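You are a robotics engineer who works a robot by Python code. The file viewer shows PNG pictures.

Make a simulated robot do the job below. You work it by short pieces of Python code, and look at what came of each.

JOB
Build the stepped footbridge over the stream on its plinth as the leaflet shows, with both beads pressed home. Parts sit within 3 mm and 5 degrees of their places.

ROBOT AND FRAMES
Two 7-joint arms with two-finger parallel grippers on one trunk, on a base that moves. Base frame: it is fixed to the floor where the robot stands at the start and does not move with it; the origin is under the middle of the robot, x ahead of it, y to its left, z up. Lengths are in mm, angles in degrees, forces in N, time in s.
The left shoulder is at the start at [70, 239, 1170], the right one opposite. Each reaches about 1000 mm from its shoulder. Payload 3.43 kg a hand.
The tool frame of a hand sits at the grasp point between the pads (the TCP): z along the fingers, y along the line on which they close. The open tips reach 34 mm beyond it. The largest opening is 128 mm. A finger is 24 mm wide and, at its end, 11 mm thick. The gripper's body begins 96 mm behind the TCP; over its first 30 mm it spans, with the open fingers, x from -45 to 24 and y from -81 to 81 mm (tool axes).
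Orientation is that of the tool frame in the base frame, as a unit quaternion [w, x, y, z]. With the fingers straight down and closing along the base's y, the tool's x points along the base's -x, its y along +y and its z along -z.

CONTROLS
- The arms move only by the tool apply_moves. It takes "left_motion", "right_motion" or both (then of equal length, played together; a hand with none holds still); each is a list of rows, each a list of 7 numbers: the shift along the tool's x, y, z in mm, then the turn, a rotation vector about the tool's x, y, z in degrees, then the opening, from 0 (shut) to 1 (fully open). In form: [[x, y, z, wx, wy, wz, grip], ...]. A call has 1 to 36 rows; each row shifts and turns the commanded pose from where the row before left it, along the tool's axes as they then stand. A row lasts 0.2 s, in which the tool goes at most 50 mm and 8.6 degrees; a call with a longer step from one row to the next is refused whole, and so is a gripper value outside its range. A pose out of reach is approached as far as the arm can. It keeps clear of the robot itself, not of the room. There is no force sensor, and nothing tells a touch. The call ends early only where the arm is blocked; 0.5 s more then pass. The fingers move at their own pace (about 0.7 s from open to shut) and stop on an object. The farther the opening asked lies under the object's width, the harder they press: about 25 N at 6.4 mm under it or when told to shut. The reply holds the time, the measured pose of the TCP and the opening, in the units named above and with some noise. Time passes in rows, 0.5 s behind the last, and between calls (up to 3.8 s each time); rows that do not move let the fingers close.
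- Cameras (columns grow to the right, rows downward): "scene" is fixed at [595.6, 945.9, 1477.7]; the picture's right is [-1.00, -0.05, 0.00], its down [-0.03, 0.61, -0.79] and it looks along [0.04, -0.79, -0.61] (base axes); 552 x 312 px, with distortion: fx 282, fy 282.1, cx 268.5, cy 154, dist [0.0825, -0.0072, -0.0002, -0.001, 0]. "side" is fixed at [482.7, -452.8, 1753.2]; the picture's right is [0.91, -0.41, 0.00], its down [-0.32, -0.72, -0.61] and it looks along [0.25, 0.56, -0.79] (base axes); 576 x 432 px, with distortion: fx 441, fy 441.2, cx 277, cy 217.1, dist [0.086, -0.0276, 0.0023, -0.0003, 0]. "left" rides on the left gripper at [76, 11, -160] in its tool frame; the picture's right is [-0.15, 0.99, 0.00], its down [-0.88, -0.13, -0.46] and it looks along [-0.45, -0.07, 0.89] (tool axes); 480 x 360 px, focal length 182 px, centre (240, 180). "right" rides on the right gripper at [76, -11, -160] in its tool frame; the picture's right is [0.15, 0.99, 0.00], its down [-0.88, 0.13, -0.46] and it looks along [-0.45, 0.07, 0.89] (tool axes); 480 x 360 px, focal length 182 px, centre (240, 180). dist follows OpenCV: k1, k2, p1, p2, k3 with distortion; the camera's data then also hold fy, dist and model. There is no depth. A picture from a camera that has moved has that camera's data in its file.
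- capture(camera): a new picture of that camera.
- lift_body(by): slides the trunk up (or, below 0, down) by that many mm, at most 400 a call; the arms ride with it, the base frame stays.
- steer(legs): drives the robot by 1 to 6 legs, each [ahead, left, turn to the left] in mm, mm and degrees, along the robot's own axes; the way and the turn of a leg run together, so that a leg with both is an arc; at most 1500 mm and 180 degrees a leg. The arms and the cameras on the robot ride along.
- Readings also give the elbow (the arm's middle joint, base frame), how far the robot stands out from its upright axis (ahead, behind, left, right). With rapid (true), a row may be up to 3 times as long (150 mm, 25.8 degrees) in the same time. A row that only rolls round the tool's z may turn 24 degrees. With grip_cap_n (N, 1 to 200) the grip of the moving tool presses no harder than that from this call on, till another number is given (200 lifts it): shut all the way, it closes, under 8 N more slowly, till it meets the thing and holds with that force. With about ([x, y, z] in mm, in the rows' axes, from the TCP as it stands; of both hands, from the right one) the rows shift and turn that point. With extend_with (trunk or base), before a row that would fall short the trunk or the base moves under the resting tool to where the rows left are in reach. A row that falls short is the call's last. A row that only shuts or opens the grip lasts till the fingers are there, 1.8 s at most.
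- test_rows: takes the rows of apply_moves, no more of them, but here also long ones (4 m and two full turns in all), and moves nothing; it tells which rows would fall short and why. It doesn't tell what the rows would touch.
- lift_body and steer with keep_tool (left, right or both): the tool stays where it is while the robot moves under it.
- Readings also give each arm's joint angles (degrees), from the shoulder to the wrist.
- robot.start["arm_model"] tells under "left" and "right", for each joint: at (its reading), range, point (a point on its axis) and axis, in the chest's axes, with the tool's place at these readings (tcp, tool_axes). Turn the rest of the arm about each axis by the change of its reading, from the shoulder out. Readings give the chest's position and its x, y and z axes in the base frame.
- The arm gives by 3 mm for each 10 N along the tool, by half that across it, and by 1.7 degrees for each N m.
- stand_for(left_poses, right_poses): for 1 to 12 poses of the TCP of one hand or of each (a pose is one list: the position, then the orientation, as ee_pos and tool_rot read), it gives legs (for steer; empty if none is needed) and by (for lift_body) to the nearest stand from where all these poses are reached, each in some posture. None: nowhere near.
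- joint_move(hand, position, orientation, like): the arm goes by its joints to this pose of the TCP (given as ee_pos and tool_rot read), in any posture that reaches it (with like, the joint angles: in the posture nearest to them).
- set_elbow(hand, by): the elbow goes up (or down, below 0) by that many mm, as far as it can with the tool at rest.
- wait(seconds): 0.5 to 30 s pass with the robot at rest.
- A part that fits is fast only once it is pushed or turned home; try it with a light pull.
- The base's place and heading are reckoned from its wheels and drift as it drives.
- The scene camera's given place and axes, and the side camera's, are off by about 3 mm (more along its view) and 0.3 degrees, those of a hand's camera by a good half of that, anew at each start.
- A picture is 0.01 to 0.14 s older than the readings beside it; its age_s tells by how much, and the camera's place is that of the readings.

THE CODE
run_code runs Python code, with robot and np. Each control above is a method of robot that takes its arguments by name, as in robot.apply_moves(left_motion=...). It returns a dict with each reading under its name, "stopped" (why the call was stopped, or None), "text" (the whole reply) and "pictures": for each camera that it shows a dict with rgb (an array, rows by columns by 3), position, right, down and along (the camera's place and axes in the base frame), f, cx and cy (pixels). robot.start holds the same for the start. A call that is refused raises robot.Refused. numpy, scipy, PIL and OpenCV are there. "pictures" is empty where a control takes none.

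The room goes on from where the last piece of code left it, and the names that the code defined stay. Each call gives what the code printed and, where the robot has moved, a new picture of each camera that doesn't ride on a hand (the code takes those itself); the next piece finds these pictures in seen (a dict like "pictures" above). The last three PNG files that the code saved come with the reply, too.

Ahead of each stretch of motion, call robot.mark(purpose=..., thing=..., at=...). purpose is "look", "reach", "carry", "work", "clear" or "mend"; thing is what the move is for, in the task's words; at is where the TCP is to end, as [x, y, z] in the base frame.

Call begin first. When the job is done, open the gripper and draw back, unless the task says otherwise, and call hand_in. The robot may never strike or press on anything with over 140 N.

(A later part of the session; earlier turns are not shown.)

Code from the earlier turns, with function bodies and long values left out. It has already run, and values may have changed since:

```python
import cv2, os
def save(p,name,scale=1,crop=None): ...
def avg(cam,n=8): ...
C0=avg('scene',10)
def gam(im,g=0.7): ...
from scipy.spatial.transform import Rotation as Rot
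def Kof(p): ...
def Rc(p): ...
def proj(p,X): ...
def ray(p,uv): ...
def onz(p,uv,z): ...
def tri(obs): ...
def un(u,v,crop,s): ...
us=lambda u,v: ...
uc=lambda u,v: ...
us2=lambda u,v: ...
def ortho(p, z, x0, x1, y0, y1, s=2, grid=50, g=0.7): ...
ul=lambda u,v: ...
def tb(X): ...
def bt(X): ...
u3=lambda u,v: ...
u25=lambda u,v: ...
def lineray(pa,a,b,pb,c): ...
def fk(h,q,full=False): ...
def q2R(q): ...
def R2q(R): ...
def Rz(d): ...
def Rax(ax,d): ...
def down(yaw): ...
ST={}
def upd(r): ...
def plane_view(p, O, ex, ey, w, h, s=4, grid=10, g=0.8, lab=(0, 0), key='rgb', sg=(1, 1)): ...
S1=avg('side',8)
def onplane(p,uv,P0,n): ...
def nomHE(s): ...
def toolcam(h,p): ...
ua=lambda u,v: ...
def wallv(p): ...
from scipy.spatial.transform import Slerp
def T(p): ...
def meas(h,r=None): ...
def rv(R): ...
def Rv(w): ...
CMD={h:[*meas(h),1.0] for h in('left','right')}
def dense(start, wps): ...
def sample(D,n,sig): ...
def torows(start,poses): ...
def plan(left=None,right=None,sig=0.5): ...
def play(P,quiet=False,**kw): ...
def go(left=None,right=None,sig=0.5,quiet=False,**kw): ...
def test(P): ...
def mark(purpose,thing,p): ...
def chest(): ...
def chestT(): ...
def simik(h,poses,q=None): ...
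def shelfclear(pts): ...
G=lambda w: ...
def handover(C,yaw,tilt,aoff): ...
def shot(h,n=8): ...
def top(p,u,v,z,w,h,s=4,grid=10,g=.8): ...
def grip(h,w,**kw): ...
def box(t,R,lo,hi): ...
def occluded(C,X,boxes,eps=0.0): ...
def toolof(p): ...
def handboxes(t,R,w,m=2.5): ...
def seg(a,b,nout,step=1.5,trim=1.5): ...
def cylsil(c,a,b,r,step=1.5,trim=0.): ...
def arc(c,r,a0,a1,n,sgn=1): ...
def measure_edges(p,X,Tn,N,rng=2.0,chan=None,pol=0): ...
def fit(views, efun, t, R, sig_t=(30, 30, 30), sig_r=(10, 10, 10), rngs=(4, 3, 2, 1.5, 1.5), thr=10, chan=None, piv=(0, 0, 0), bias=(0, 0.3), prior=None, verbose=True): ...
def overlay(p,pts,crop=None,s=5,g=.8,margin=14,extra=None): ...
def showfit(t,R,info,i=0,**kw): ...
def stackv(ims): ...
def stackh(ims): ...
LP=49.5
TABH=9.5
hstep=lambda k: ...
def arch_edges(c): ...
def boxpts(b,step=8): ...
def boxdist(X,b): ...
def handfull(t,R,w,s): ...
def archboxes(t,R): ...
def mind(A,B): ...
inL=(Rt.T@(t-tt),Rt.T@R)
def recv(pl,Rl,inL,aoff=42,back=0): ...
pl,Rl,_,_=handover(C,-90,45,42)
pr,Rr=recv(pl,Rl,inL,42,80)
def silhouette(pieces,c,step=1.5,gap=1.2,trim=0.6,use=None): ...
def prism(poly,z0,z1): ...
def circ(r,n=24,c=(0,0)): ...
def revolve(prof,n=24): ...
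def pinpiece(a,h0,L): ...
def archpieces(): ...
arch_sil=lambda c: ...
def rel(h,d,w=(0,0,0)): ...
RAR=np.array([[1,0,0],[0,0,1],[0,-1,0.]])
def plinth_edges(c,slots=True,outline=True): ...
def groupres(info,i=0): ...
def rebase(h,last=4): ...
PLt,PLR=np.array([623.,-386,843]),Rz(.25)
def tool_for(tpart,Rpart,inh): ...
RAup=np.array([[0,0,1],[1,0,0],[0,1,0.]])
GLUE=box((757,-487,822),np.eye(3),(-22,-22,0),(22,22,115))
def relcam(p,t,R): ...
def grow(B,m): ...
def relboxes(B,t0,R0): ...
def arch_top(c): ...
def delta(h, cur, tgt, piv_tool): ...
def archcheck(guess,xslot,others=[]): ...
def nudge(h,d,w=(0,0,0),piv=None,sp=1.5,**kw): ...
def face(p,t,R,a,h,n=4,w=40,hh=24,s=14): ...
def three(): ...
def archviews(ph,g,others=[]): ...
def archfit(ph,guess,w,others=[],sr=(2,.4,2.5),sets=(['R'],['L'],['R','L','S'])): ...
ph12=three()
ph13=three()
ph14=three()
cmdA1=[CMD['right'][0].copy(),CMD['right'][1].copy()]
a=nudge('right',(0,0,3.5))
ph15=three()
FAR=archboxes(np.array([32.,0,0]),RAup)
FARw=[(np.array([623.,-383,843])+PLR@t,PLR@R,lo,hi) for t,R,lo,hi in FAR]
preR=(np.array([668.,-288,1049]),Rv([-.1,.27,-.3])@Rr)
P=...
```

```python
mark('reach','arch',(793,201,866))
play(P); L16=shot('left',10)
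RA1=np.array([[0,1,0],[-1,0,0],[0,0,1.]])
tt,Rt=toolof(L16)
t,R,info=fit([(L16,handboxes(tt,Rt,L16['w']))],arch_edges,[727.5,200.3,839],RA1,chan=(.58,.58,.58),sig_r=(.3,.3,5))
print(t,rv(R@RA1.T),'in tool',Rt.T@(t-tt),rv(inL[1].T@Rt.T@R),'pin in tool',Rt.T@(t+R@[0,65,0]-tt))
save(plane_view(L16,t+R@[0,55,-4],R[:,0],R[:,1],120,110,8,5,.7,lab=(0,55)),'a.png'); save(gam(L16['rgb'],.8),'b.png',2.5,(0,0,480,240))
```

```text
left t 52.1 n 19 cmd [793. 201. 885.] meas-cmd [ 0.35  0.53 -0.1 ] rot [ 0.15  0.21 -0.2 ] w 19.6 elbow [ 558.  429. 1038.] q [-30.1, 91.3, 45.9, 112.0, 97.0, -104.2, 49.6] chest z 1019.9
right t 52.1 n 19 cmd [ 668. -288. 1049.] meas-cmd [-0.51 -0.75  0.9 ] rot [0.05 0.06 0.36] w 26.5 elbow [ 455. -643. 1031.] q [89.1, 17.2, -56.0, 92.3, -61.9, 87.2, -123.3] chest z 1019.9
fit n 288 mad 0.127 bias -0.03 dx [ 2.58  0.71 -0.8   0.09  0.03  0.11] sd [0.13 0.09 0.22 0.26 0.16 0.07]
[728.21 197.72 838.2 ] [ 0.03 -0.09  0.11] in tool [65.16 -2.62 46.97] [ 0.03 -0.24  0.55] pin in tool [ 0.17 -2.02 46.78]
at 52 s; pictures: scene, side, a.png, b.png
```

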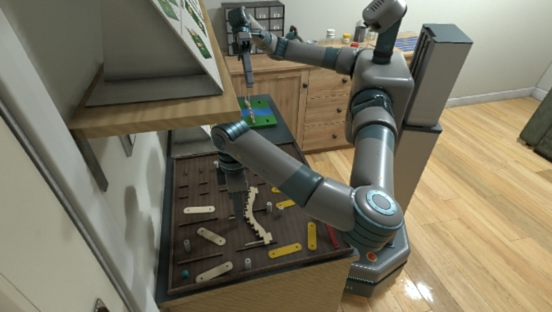

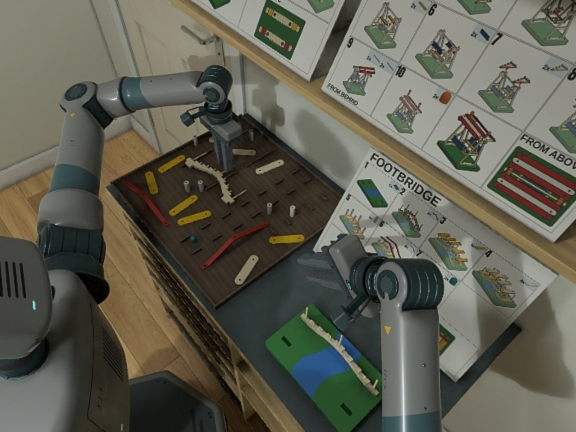

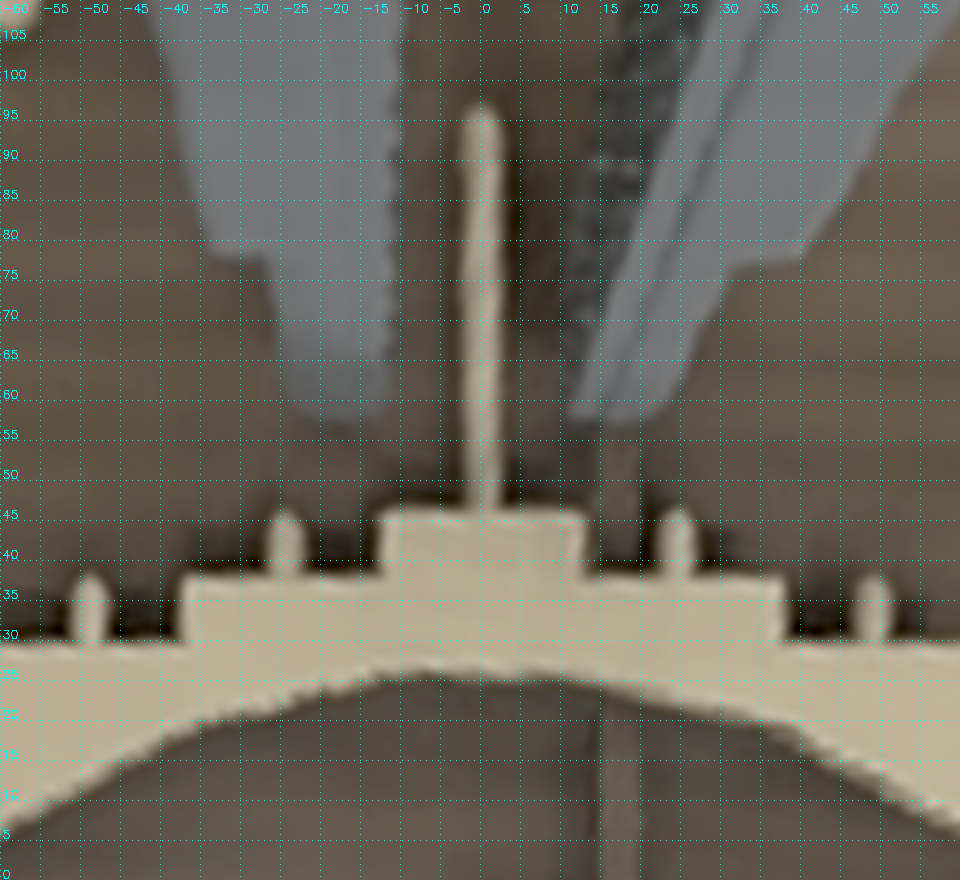

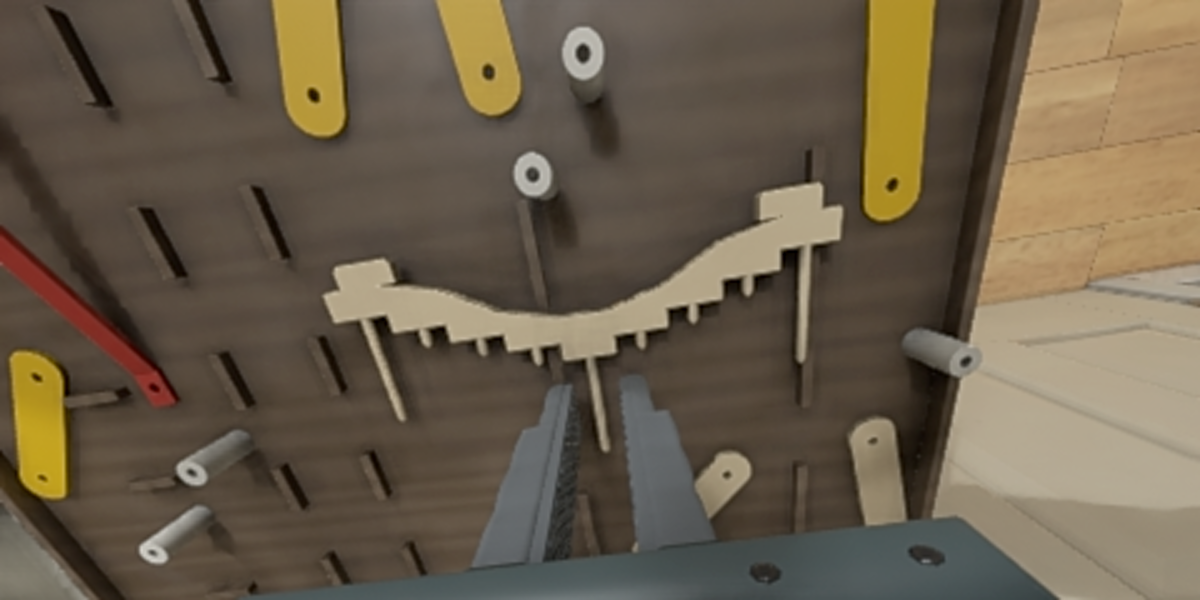

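```python
p1,Rg=rel('left',(0,0.2,10),(0,0,-.5)); p2,_=rel('left',(0,.5,18.6))
go(left=[(p1,Rg,G(10.2),6),(p2,None,None,5)],sig=.3)
grip('left',0)
L17=shot('left',8); tt,Rt=toolof(L17)
t,R,info=fit([(L17,handboxes(tt,Rt,3))],arch_edges,tt+Rt@inL[0],Rt@inL[1],chan=(.58,.58,.58),sig_r=(3,3,5))
print(t,'in tool',Rt.T@(t-tt),rv(inL[1].T@Rt.T@R)); inL=(Rt.T@(t-tt),Rt.T@R)
P=plan(left=[((790,201,915),None,None,20),((700,60,950),down(-30),None),(pl+[-1.3,-.9,1.3],Rl,None)])
HRs=handfull(*CMD['right'][:2],26,-1)
print([round(mind(handfull(a,Ra,3,1)+archboxes(a+Ra@inL[0],Ra@inL[1]),HRs+FARw)) for a,Ra,_ in P['left']])
print([round(min(boxpts(b)[:,2].min() for b in archboxes(a+Ra@inL[0],Ra@inL[1]))) for a,Ra,_ in P['left']])
o=simik('left',P['left']); print([round(shelfclear(x[1])) for x in o],o[-1][0],o[-1][1][3]); print(test(P))
```

```text
left t 53.5 n 5 cmd [793.  201.5 866.4] meas-cmd [ 1.69 -1.09  0.6 ] rot [-0.03 -0.23 -0.25] w 10.2 elbow [ 552.  430. 1028.] q [-30.8, 90.1, 44.6, 113.0, 95.2, -102.4, 50.0] chest z 1019.9
grip left t 53.8 w 2.3 meas-cmd [ 1.9  -0.73  0.4 ] None
fit n 238 mad 0.136 bias -0.04 dx [ 0.01 -0.45  0.15 -0.27 -0.19  0.06] sd [0.21 0.09 0.28 0.47 0.24 0.07]
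[727.47 201.67 839.25] in tool [64.97 -0.49 27.89] [-0.27 -0.19  0.06]
[372, 372, 371, 358, 325, 284, 242, 209, 187, 171, 158, 149, 140, 108, 76, 47, 25, 19, 16]
[837, 852, 871, 886, 895, 903, 911, 917, 916, 916, 916, 918, 920, 924, 929, 936, 944, 951, 952]
[107, 92, 73, 59, 54, 55, 61, 70, 79, 89, 98, 103, 100, 96, 92, 86, 79, 74, 73] [-45.3  124.79  69.97 134.83 109.02 -41.92  15.28] [ 660.22  273.82 1201.87]
every row is in reach
at 54 s; pictures: scene, side
```

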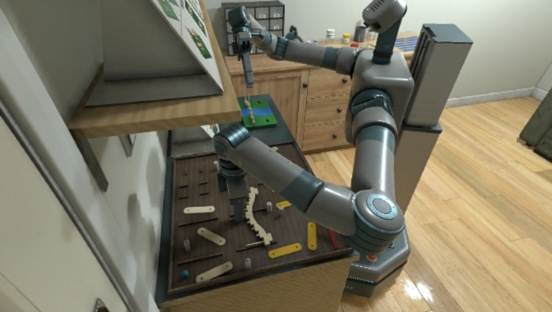

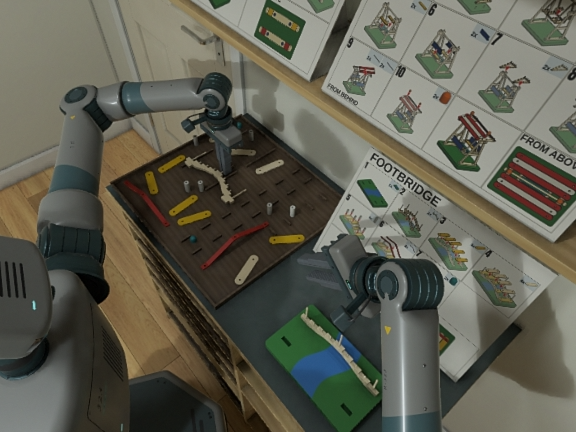

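```python
mark('carry','arch',pl); play(P)
def hofit(wR):
    Lx=shot('left',8); Rx=shot('right',10); tt,Rt=toolof(Lx); tr,Rr_=toolof(Rx)
    t,R,info=fit([(Lx,handboxes(tt,Rt,Lx['w'])+handboxes(tr,Rr_,Rx['w'],4))],arch_edges,tt+Rt@inL[0],Rt@inL[1],sig_r=(3,3,3),sig_t=(3,3,3),rngs=(2.5,1.5,1.2,1.2),verbose=False)
    print('in left tool',Rt.T@(t-tt),rv(inL[1].T@Rt.T@R),'| in right tool',Rr_.T@(t-tr),rv(Rr_.T@R@RAR.T))
    t2,R2,info2=fit([(Rx,handboxes(tr,Rr_,Rx['w'])+handboxes(tt,Rt,Lx['w']))],arch_top,t,R,sig_r=(.4,.6,.4),sig_t=(3,3,3),rngs=(3,2,1.5,1.5),verbose=False)
    print('right cam',Rr_.T@(t2-tr),rv(Rr_.T@R2@RAR.T))
    save(stackh([showfit(t,R,info,s=4,margin=25),showfit(t2,R2,info2,s=3)]),'a.png')
    return (Rr_.T@(t-tr),rv(Rr_.T@R@RAR.T)),(Rr_.T@(t2-tr),rv(Rr_.T@R2@RAR.T))
hA,hB=hofit(26)
```

```text
left t 58.3 n 19 cmd [ 628.7  -229.69 1027.51] meas-cmd [-1.27  0.99 -0.71] rot [ 0.09  0.08 -0.15] w 2.3 elbow [ 668.  274. 1187.] q [-48.1, 123.8, 74.5, 135.7, 107.7, -44.4, 17.1] chest z 1020.8
in left tool [65.04 -0.48 28.4 ] [ 0.09  0.07 -0.  ] | in right tool [ 41.68  -1.25 121.5 ] [-0.2  -0.17  0.07]
right cam [ 42.35  -3.73 118.28] [-0.1  -0.18  0.14]
at 58 s; pictures: scene, side, a.png
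```

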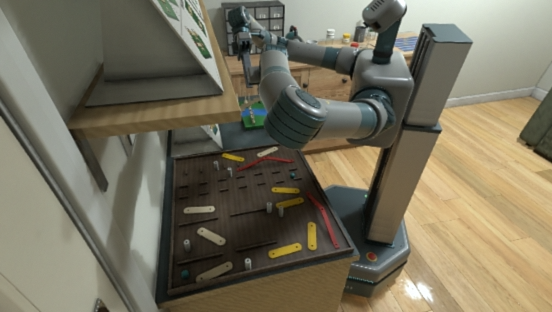

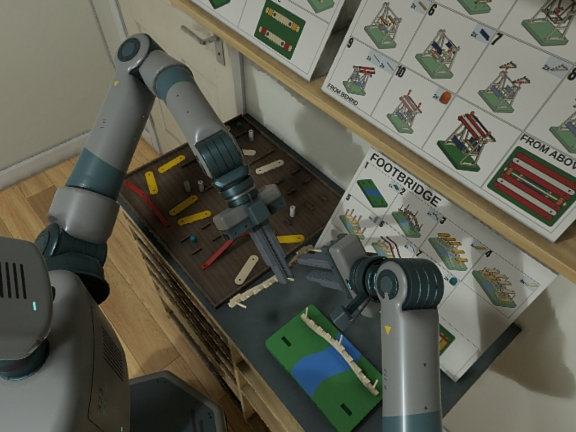

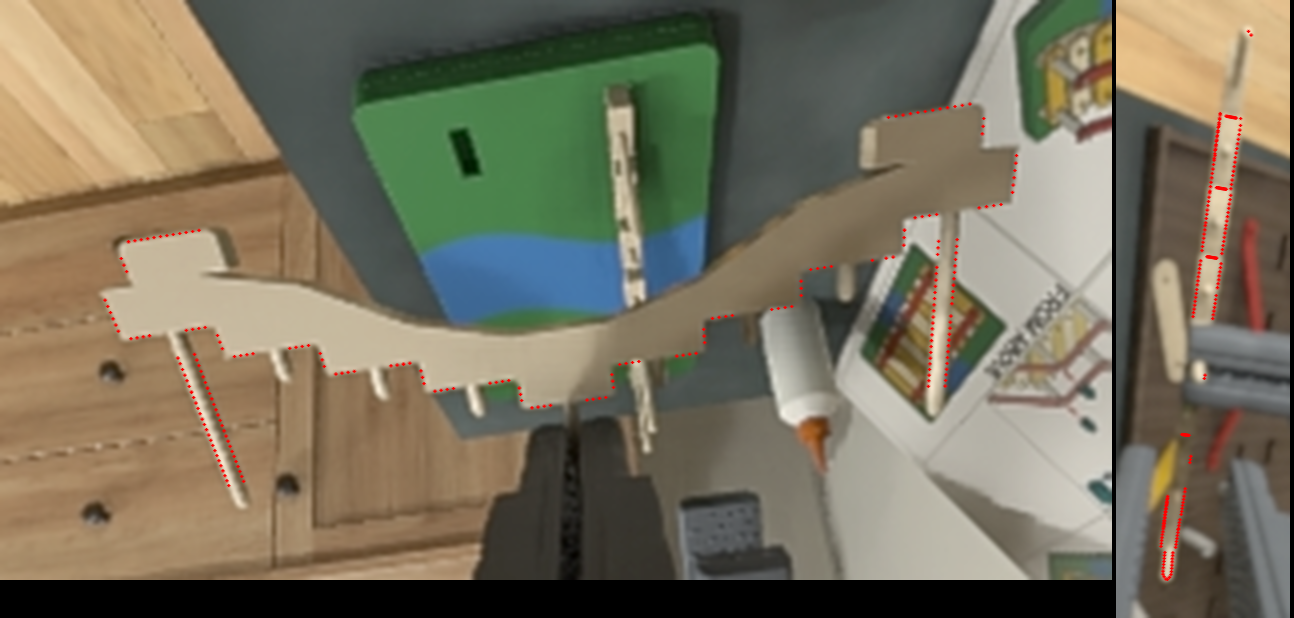

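```python
p1,R1_=rel('right',(1,-2,20),(-.2,0,-.1)); p2,_=rel('right',(1,-2,77.5))
mark('reach','arch',p2)
go(right=[(p1,R1_,None,25),(p2,None,G(22),18)])
hA,hB=hofit(22)
if abs(hB[0][1]+1.2)<2.2 and abs(hB[0][0]-40.6)<3 and abs(hB[0][2]-41)<3:
    grip('right',0)
    if 5<ST['right_width']<10:
        mark('clear','arch',CMD['left'][0]); grip('left',16); hA,hB=hofit(7)
```

```text
right t 60.0 n 7 cmd [ 667.05 -234.84  992.57] meas-cmd [0.33 0.61 1.23] rot [0.19 0.02 0.14] w 22.5 elbow [ 470. -625. 1000.] q [84.8, 14.1, -59.9, 97.4, -67.6, 80.4, -120.2] chest z 1020.8
in left tool [65.07 -0.48 28.38] [0.2  0.1  0.02] | in right tool [40.49 -0.31 43.98] [ 0.34 -0.1  -0.12]
right cam [41.73 -2.12 40.74] [ 0.09 -0.09  0.09]
grip right t 60.5 w 7.2 meas-cmd [0.37 0.39 1.03] None
grip left t 61.1 w 15.4 meas-cmd [-1.67  0.7  -0.51] None
in left tool [64.85  0.43 28.32] [ 0.1   0.43 -0.03] | in right tool [40.91  0.16 43.77] [ 0.18  0.12 -0.27]
right cam [42.14 -1.08 41.15] [ 0.03  0.26 -0.13]
at 61 s; pictures: scene, side, a.png
```

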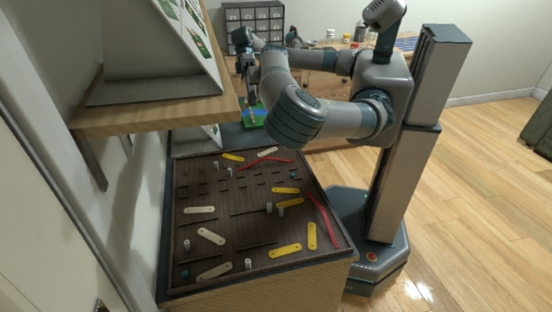

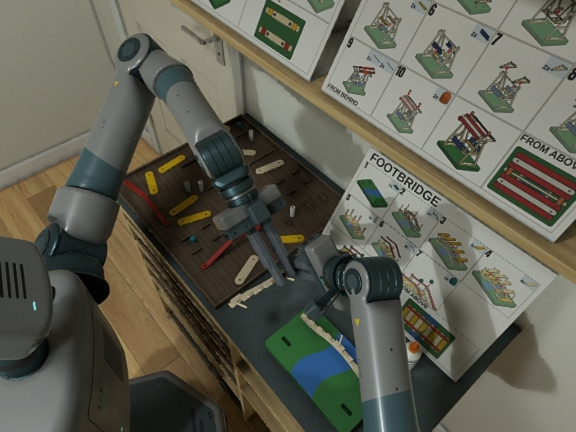

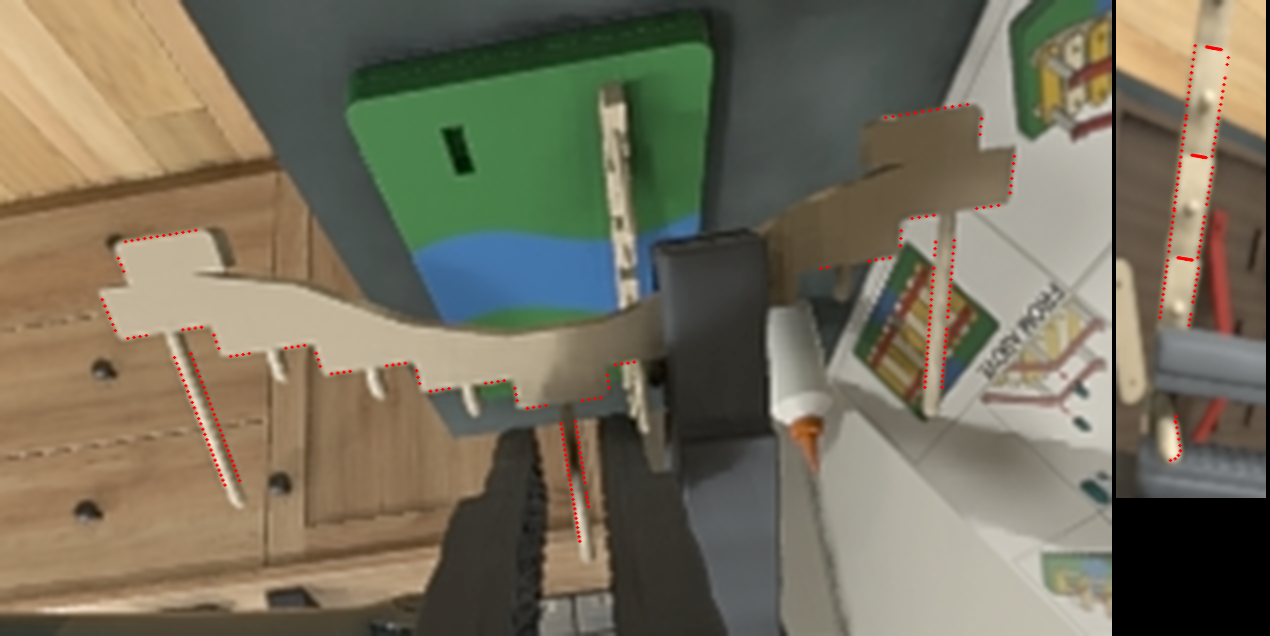

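```python
inR=(np.array([41.5,0,43.]),RAR)
ph=np.array([591.7,-423.0,901.]); Rh=cmdA1[1]
pb,_=rel('left',(0,0,-45))
sl=lambda A,B,f:Slerp([0,1],Rot.from_matrix([A,B]))(f).as_matrix()
mark('clear','arch',pb); go(left=[(pb,None,None,25)])
P=plan(right=[((630,-315,995),sl(CMD['right'][1],Rh,.35),None),(ph+[0,0,40],Rh,None),(ph,None,None,15)])
HL=handfull(*CMD['left'][:2],16,1)
d1=[round(mind(archboxes(b+Rb@inR[0],Rb@inR[1])+handfull(b,Rb,8,-1),HL)) for b,Rb,g in P['right']]
d2=[round(mind(archboxes(b+Rb@inR[0],Rb@inR[1])+handfull(b,Rb,8,-1),FARw+[GLUE])) for b,Rb,g in P['right']]
tx=test(P); print(d1,d2,tx)
if min(d1)>15 and min(d2)>15 and 'every row' in tx:
    mark('carry','arch',ph-[0,0,15]); play(P)
    ph20=three(); t,R,vs=archfit(ph20,[-32,0,15],[0,0,0],others=FAR,sr=(.3,.4,.4),sets=(['R'],['L'],['S'],['R','L','S']))
    save(stackh([cv2.resize(gam(x['rgb'],.8)[0:240,150:340],None,fx=3.5,fy=3.5,interpolation=cv2.INTER_CUBIC) for x in ph20[:2]]),'b.png')
```

```text
left t 62.5 n 4 cmd [ 628.7  -197.87 1059.33] meas-cmd [ 1.63  0.11 -0.13] rot [ 0.09  0.08 -0.15] w 15.4 elbow [ 644.  307. 1184.] q [-44.5, 119.4, 76.7, 134.2, 116.3, -49.7, 10.9] chest z 1020.8
[20, 27, 38, 50, 63, 72, 79, 84, 83, 79, 76, 78, 84, 94, 90, 86, 85, 85] [68, 70, 58, 49, 41, 42, 28, 7, 0, 13, 24, 33, 40, 46, 47, 44, 44, 44] every row is in reach
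at 63 s; pictures: scene, side
```

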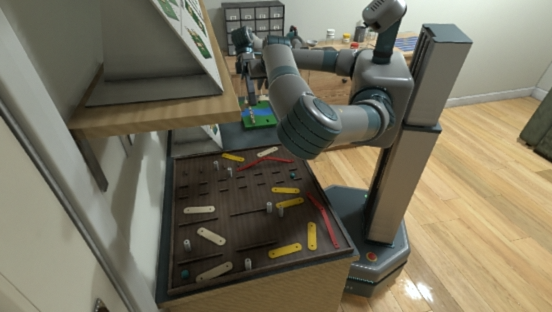

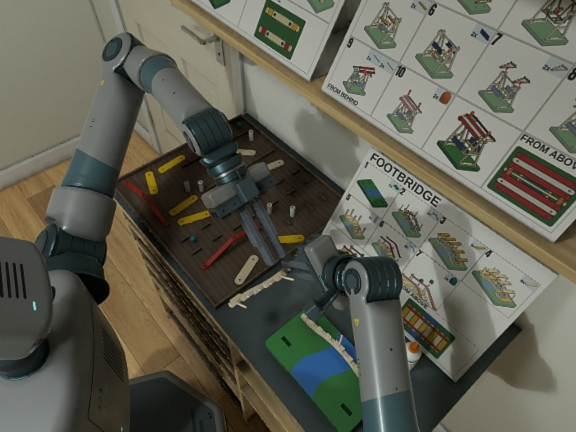

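```python
P=plan(right=[((598,-320,1000),sl(CMD['right'][1],Rh,.45),None),(ph+[-4,0,50],Rh,None),(ph,None,None,15)])
d1=[round(mind(archboxes(b+Rb@inR[0],Rb@inR[1])+handfull(b,Rb,8,-1),HL)) for b,Rb,g in P['right']]
d2=[round(mind(archboxes(b+Rb@inR[0],Rb@inR[1])+handfull(b,Rb,8,-1),FARw+[GLUE])) for b,Rb,g in P['right']]
tx=test(P); print(d1,d2,tx)
if min(d1)>15 and min(d2)>15 and 'every row' in tx:
    mark('carry','arch',ph-[0,0,15]); play(P)
    ph20=three(); t,R,vs=archfit(ph20,[-32,0,15],[0,0,0],others=FAR,sr=(.3,.4,.4),sets=(['R'],['L'],['S'],['R','L','S']))
    save(stackh([cv2.resize(gam(x['rgb'],.8)[0:240,150:340],None,fx=3.5,fy=3.5,interpolation=cv2.INTER_CUBIC) for x in ph20[:2]]),'b.png')
```

```text
[20, 24, 32, 41, 51, 62, 75, 86, 90, 89, 82, 77, 78, 87, 96, 90, 86, 85, 85] [68, 71, 62, 52, 42, 43, 38, 17, 7, 22, 38, 41, 47, 52, 52, 49, 45, 44, 44] every row is in reach
at 63 s; pictures: scene, side
```

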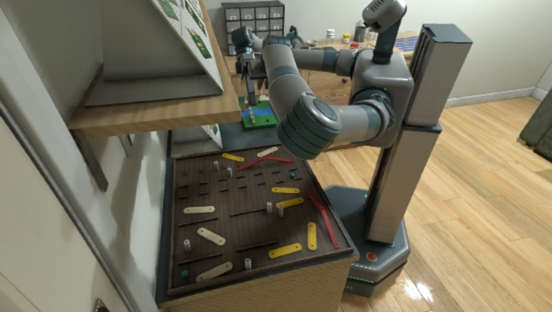

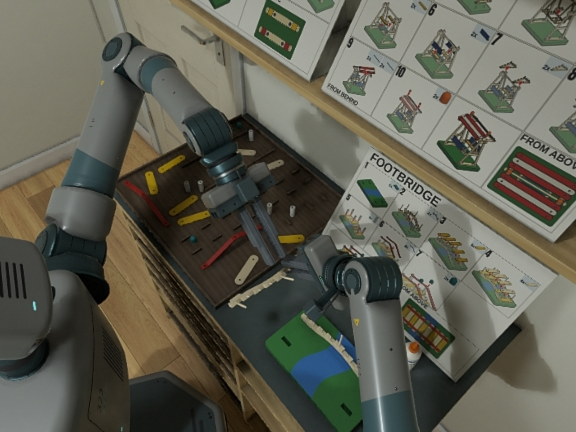

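```python
P=plan(right=[((585,-320,1012),sl(CMD['right'][1],Rh,.5),None),(ph+[-6,0,55],Rh,None),(ph,None,None,16)])
d1=[round(mind(archboxes(b+Rb@inR[0],Rb@inR[1])+handfull(b,Rb,8,-1),HL)) for b,Rb,g in P['right']]
d2=[round(mind(archboxes(b+Rb@inR[0],Rb@inR[1])+handfull(b,Rb,8,-1),FARw+[GLUE])) for b,Rb,g in P['right']]
tx=test(P); print(d1,d2,tx)
if min(d1)>15 and min(d2)>15 and 'every row' in tx:
    mark('carry','arch',ph-[0,0,15]); play(P)
    ph20=three(); t,R,vs=archfit(ph20,[-32,0,15],[0,0,0],others=FAR,sr=(.3,.4,.4),sets=(['R'],['L'],['S'],['R','L','S']))
    save(stackh([cv2.resize(gam(x['rgb'],.8)[0:240,150:340],None,fx=3.5,fy=3.5,interpolation=cv2.INTER_CUBIC) for x in ph20[:2]]),'b.png')
```

```text
[19, 22, 28, 35, 43, 53, 65, 79, 87, 90, 83, 76, 76, 84, 96, 91, 86, 85, 85] [68, 73, 66, 58, 49, 49, 50, 32, 19, 27, 43, 47, 52, 55, 54, 50, 46, 44, 44] every row is in reach
right t 67.0 n 19 cmd [ 591.7 -423.   901. ] meas-cmd [ 0.6  1.1 -0.4] rot [ 0.03 -0.07  0.2 ] w 7.2 elbow [ 391. -692. 1108.] q [102.1, 28.2, -86.3, 113.2, -76.8, 94.2, -31.2] chest z 1021.2
['R'] [-32.85   0.69  15.08] [0.02 0.14 0.54] tab bottoms [-33.7   88.69   5.61] [-32.04 -87.3    5.54] mad 0.10
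['L'] [-34.33  -0.37  14.46] [ 0.07 -0.1   0.48] tab bottoms [-35.05  87.64   5.07] [-33.57 -88.36   4.85] mad 0.15
['S'] [-33.14   0.32  14.91] [-0.08 -0.02  0.32] tab bottoms [-33.63  88.31   5.28] [-32.66 -87.69   5.54] mad 0.09
['R', 'L', 'S'] [-32.87   0.75  15.71] [ 0.1  -0.19  0.65] tab bottoms [-33.84  88.77   6.36] [-31.84 -87.22   6.05] mad 0.23
at 67 s; pictures: scene, side, a.png, b.png
```

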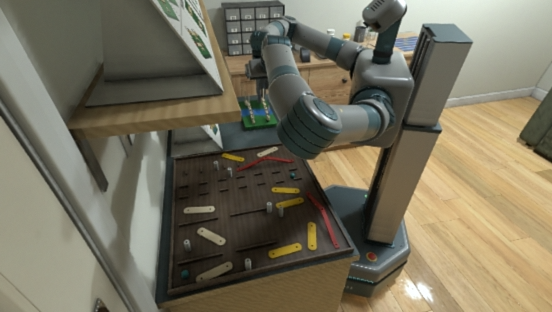

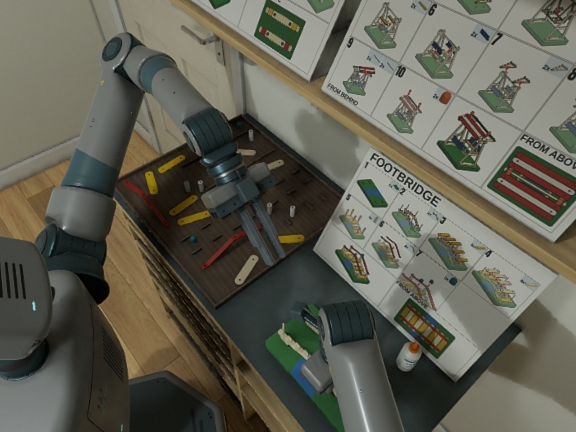

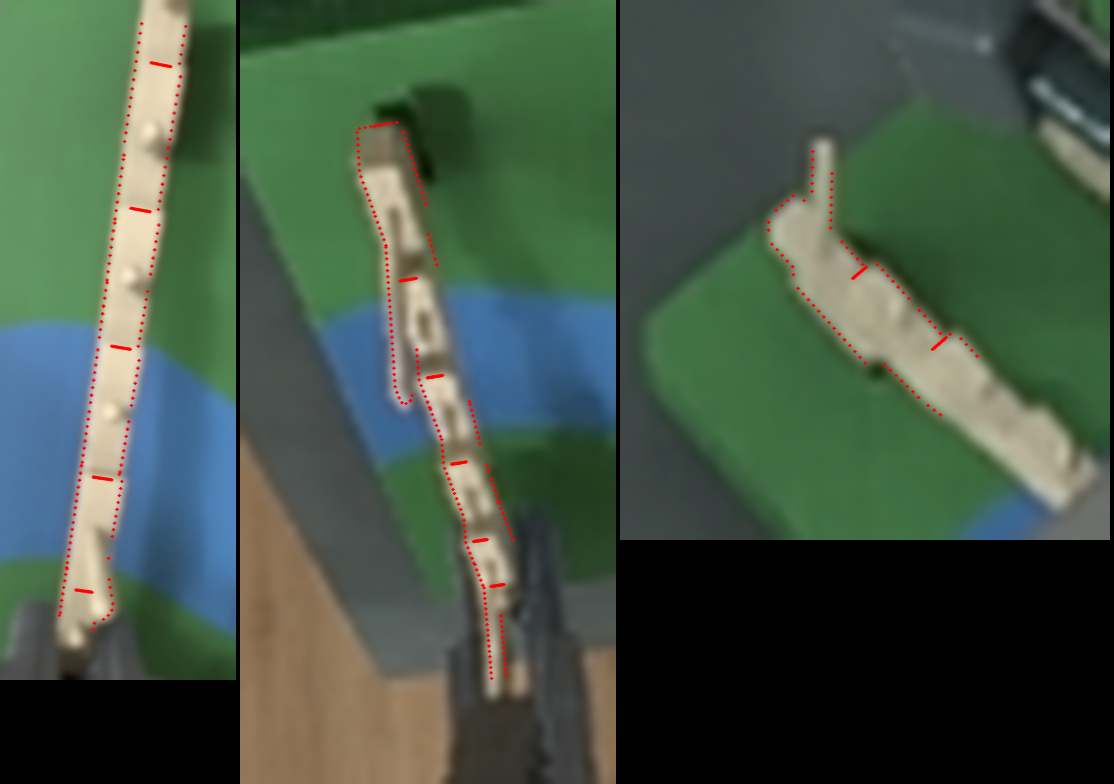

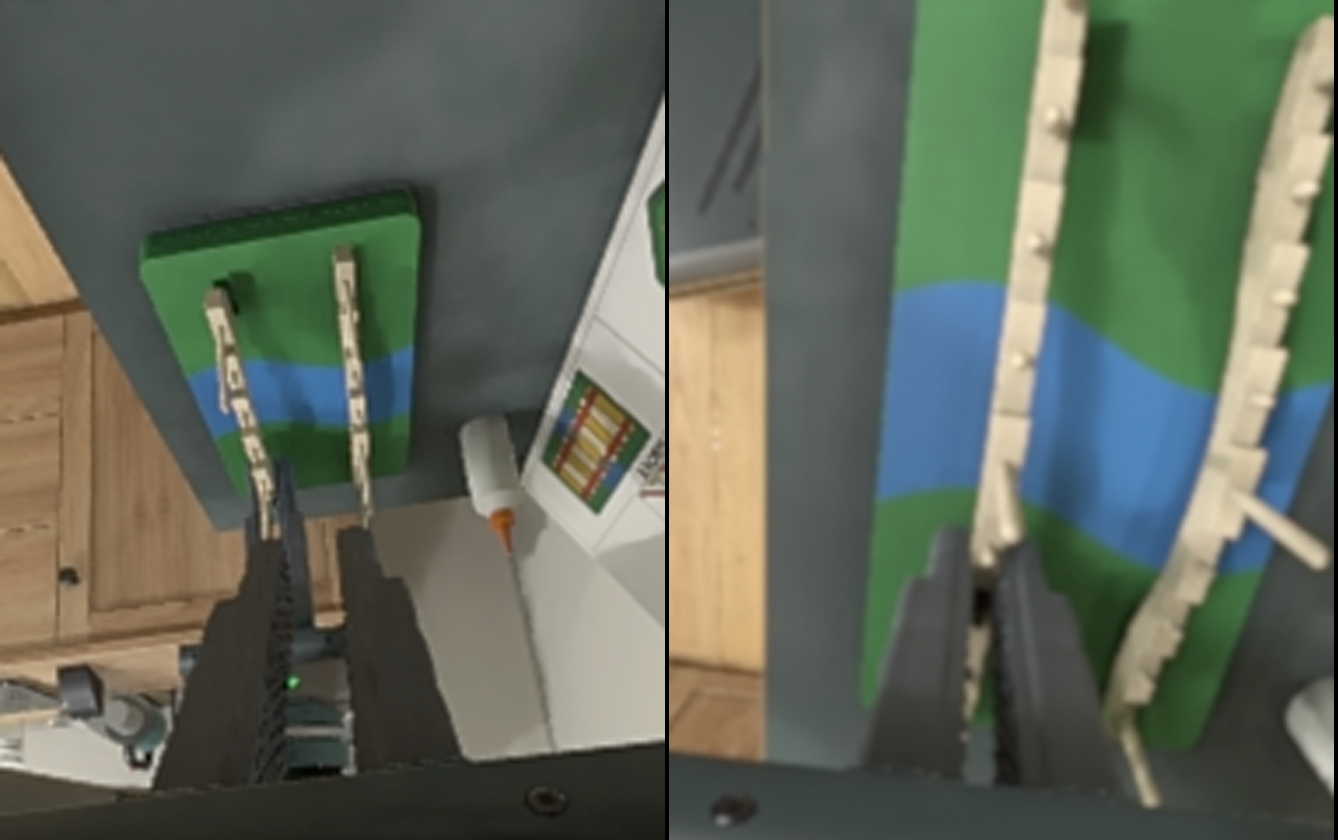

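```python
def arch_steps(c):
    E=[]
    for k in range(-4,5):
        for n in(-4,4):
            e=seg((24*k-12,hstep(k),n),(24*k+12,hstep(k),n),(0,0,np.sign(n)),1.,2)
            E.append(e)
    for k in(-4,0,4): E.append(cylsil(c,(24*k,hstep(k)+22,0),(24*k,hstep(k)+LP-5,0),2))
    E=np.concatenate(E); own=archboxes(np.zeros(3),np.eye(3))
    Xo=E[:,:3]+E[:,6:9]*.3+[0,.3,0]; k=~occluded(c,Xo,own)&~occluded(c,Xo+E[:,6:9]*1.2,own[1::2])&~occluded(c,E[:,:3]-E[:,6:9]*1.+[0,.5,0],[b for b in own[1::2]])
    k|=E[:,4]>.9; E=E[k]
    return np.c_[E,np.tile((.7,.3,.5),(len(E),1))]
for nm,phx,g,oth in(('seated far, gripped',ph14,[32,0,0],[]),('seated far, free',ph15,[32,0,0],[]),('far now',ph20,[32,0,0],archboxes(np.array([-33,.5,15]),RAup)),('near now',ph20,[-33,.5,15],FAR)):
    g=(np.array(g,float),RAup); vs=archviews(phx,g,oth)
    for k,ef in(('L',arch_steps),('R',arch_top)):
        t,R,info=fit([vs[k]],ef,*g,sig_t=(2,.3,.3),sig_r=(.3,.3,.2),rngs=(2.5,2,1.5,1.2,1.2),bias=(.1,.2),thr=5,verbose=False,prior=(g[0],RAup)) if False else fit([vs[k]],ef,*g,sig_t=(.3,.3,3),sig_r=(.3,1,.2),rngs=(2.5,2,1.5,1.2,1.2),bias=(.1,.2),thr=5,verbose=False)
        print(nm,k,t,rv(R@RAup.T),'tab u',(t+R@[88,-TABH,0])[0].round(2),(t+R@[-88,-TABH,0])[0].round(2),'mad %.2f b %.2f'%(info['mad'],info['bias']))
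        if k=='L': im=showfit(t,R,info,s=8)
save(im,'a.png')
```

```text
seated far, gripped L [31.21 -0.01  0.01] [ 0.01 -0.14  0.01] tab u 31.22 31.24 mad 0.10 b 0.30
seated far, gripped R [31.51 -0.13 -0.04] [-0.01  0.09 -0.11] tab u 31.65 31.33 mad 0.09 b 0.35
seated far, free L [31.17 -0.01  0.02] [ 0.01 -0.1  -0.11] tab u 31.36 31.02 mad 0.10 b 0.29
seated far, free R [31.82 -0.12 -0.33] [0.19 0.04 0.07] tab u 31.71 31.92 mad 0.14 b 0.40
far now L [30.93 -0.01  0.02] [ 0.01 -0.1  -0.21] tab u 31.26 30.62 mad 0.13 b 0.35
far now R [32.07  0.52 -0.04] [ 0.03 -0.04  0.14] tab u 31.86 32.3 mad 0.13 b 0.22
near now L [-33.27   0.55  14.94] [-0.04 -0.1   0.72] tab u -34.35 -32.16 mad 0.12 b 0.21
near now R [-32.78   0.66  15.03] [0.   0.07 0.59] tab u -33.7 -31.88 mad 0.09 b 0.37
at 67 s; pictures: a.png
```

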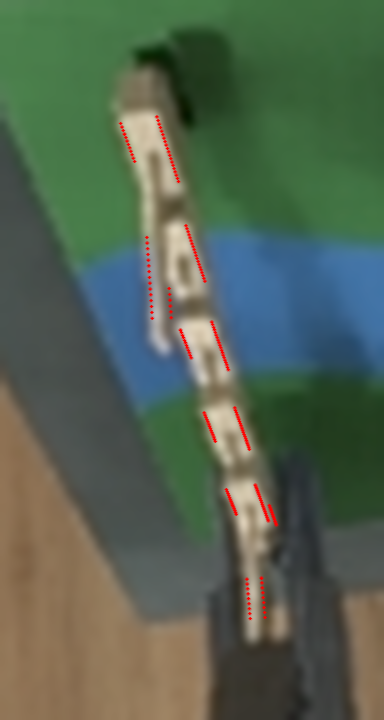

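```python
pv=np.array([41.5,0,52.5]); base=[CMD['right'][0].copy(),CMD['right'][1].copy()]
def way(d,w,sp,wsp=2): x=nudge('right',d,w,pv,sp); return (x[0],x[1],None,sp,wsp)
W=[way((1.7,-.5,-3.8),(0,-5,-.7),3),way((1.7,-.5,-6.4),(0,-5,-.7),1.2),way((-1.0,-.5,-6.8),(0,-5,-.7),.7),way((-.6,-.5,-9.5),(0,-4,-.7),1.2)]
Wfin=[way((.2,-.5,-12.5),(0,0,-.7),1.5),way((.4,-.5,-18),(0,0,-.7),2)]
mark('work','arch',Wfin[-1][0])
go(right=W,sig=.2)
ph21=three(); t,R,vs=archfit(ph21,[-32.8,0,6],[0,-4,0],others=FAR,sr=(1,.5,1.5),sets=(['S'],['R']))
```

```text
right t 69.7 n 12 cmd [ 586.93 -423.48  891.38] meas-cmd [0.64 1.09 0.82] rot [-0.02 -0.57  0.26] w 7.2 elbow [ 379. -704. 1104.] q [102.0, 30.3, -87.0, 118.0, -81.0, 90.8, -28.1] chest z 1022.1
['S'] [-32.6   -0.21   6.19] [ 0.57 -4.   -0.22] tab bottoms [-31.62  87.88  -2.41] [-32.25 -88.11  -4.17] mad 0.20
['R'] [-32.85  -1.17   6.35] [ 0.31 -4.51 -0.21] tab bottoms [-31.8   86.88  -2.63] [-32.4  -89.12  -3.61] mad 0.10
at 70 s; pictures: scene, side, a.png
```

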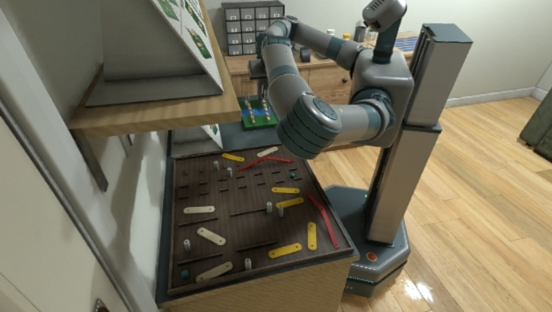

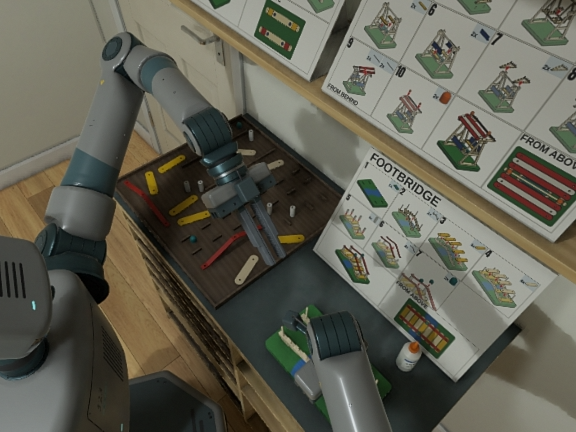

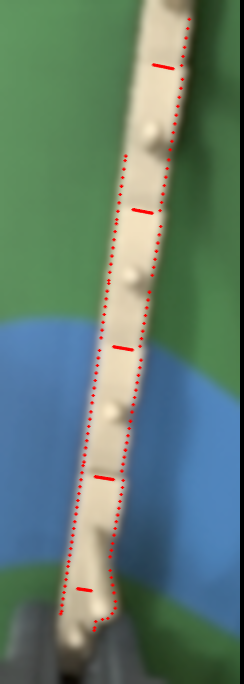

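```python
go(right=Wfin,sig=.2)
ph22=three(); t,R,vs=archfit(ph22,[-32,0,0.5],[0,0,0],others=FAR,sr=(1,.5,1.5),sets=(['S'],['L'],['R']))
```

```text
right t 71.5 n 8 cmd [ 591.59 -423.5   883.  ] meas-cmd [1.36 1.   1.5 ] rot [ 0.1  -0.16  0.23] w 7.2 elbow [ 390. -695. 1102.] q [101.2, 28.5, -87.7, 114.1, -78.4, 92.7, -30.4] chest z 1021.5
['S'] [-31.95  -0.35   0.45] [-0.31 -0.57  0.04] tab bottoms [-31.91  87.6   -9.53] [-31.8  -88.4   -8.57] mad 0.08
['L'] [-33.55   0.07   0.14] [-0.09 -0.51 -0.08] tab bottoms [-33.34  88.05  -9.5 ] [-33.59 -87.95  -9.22] mad 0.14
['R'] [-32.34  -0.82   0.13] [-0.05 -0.19 -0.21] tab bottoms [-31.98  87.17  -9.45] [-32.63 -88.82  -9.3 ] mad 0.11
at 72 s; pictures: scene, side, a.png
```

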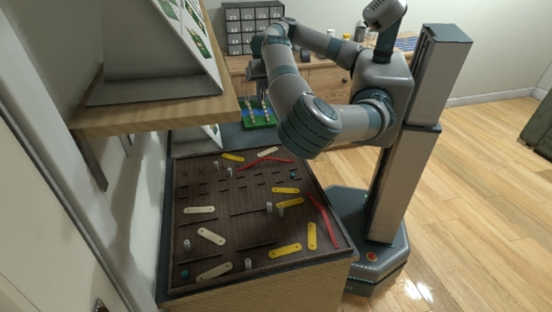

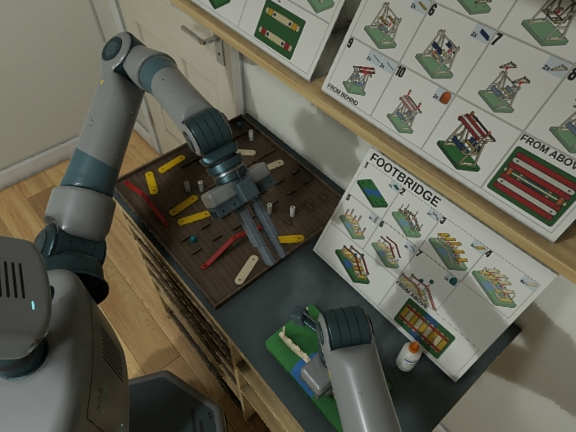

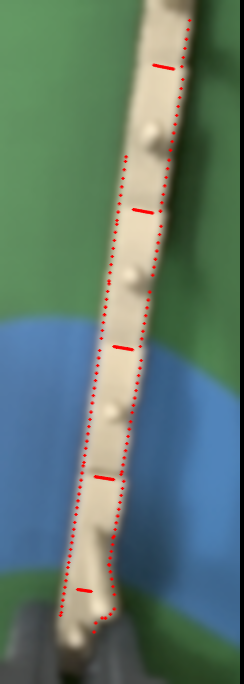

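```python
mark('clear','arch',CMD['right'][0]+[0,0,100])
go(right=[(CMD['right'][0]+[0,0,1.5],None,G(30),3)],sig=.2)
ph23=three(); t,R,vs=archfit(ph23,[-32,0,0.],[0,0,0],others=FAR,sr=(1,.5,.5),sets=(['S'],['R']))
S1t=T(S1); C0t=T(C0)
save(top(ph23[2],750,110,831,540,490,2.6,50,.6),'a.png'); save(top(S1t,750,110,831,540,490,2.2,50,.6),'b.png')
```

```text
right t 72.5 n 2 cmd [ 591.59 -423.5   884.5 ] meas-cmd [ 1.68 -0.76 -0.1 ] rot [-0.01  0.18  0.23] w 30.1 elbow [ 392. -695. 1102.] q [101.1, 28.4, -87.8, 113.9, -78.4, 92.8, -30.5] chest z 1021.3
['S'] [-31.86  -0.21  -0.06] [-0.04 -0.39 -0.01] tab bottoms [-31.78  87.78  -9.61] [-31.81 -88.22  -9.5 ] mad 0.06
['R'] [-32.06  -1.37  -0.72] [ 0.25  0.03 -0.01] tab bottoms [-32.06  86.67  -9.83] [-32.08 -89.32 -10.61] mad 0.11
at 73 s; pictures: scene, side, a.png, b.png
```

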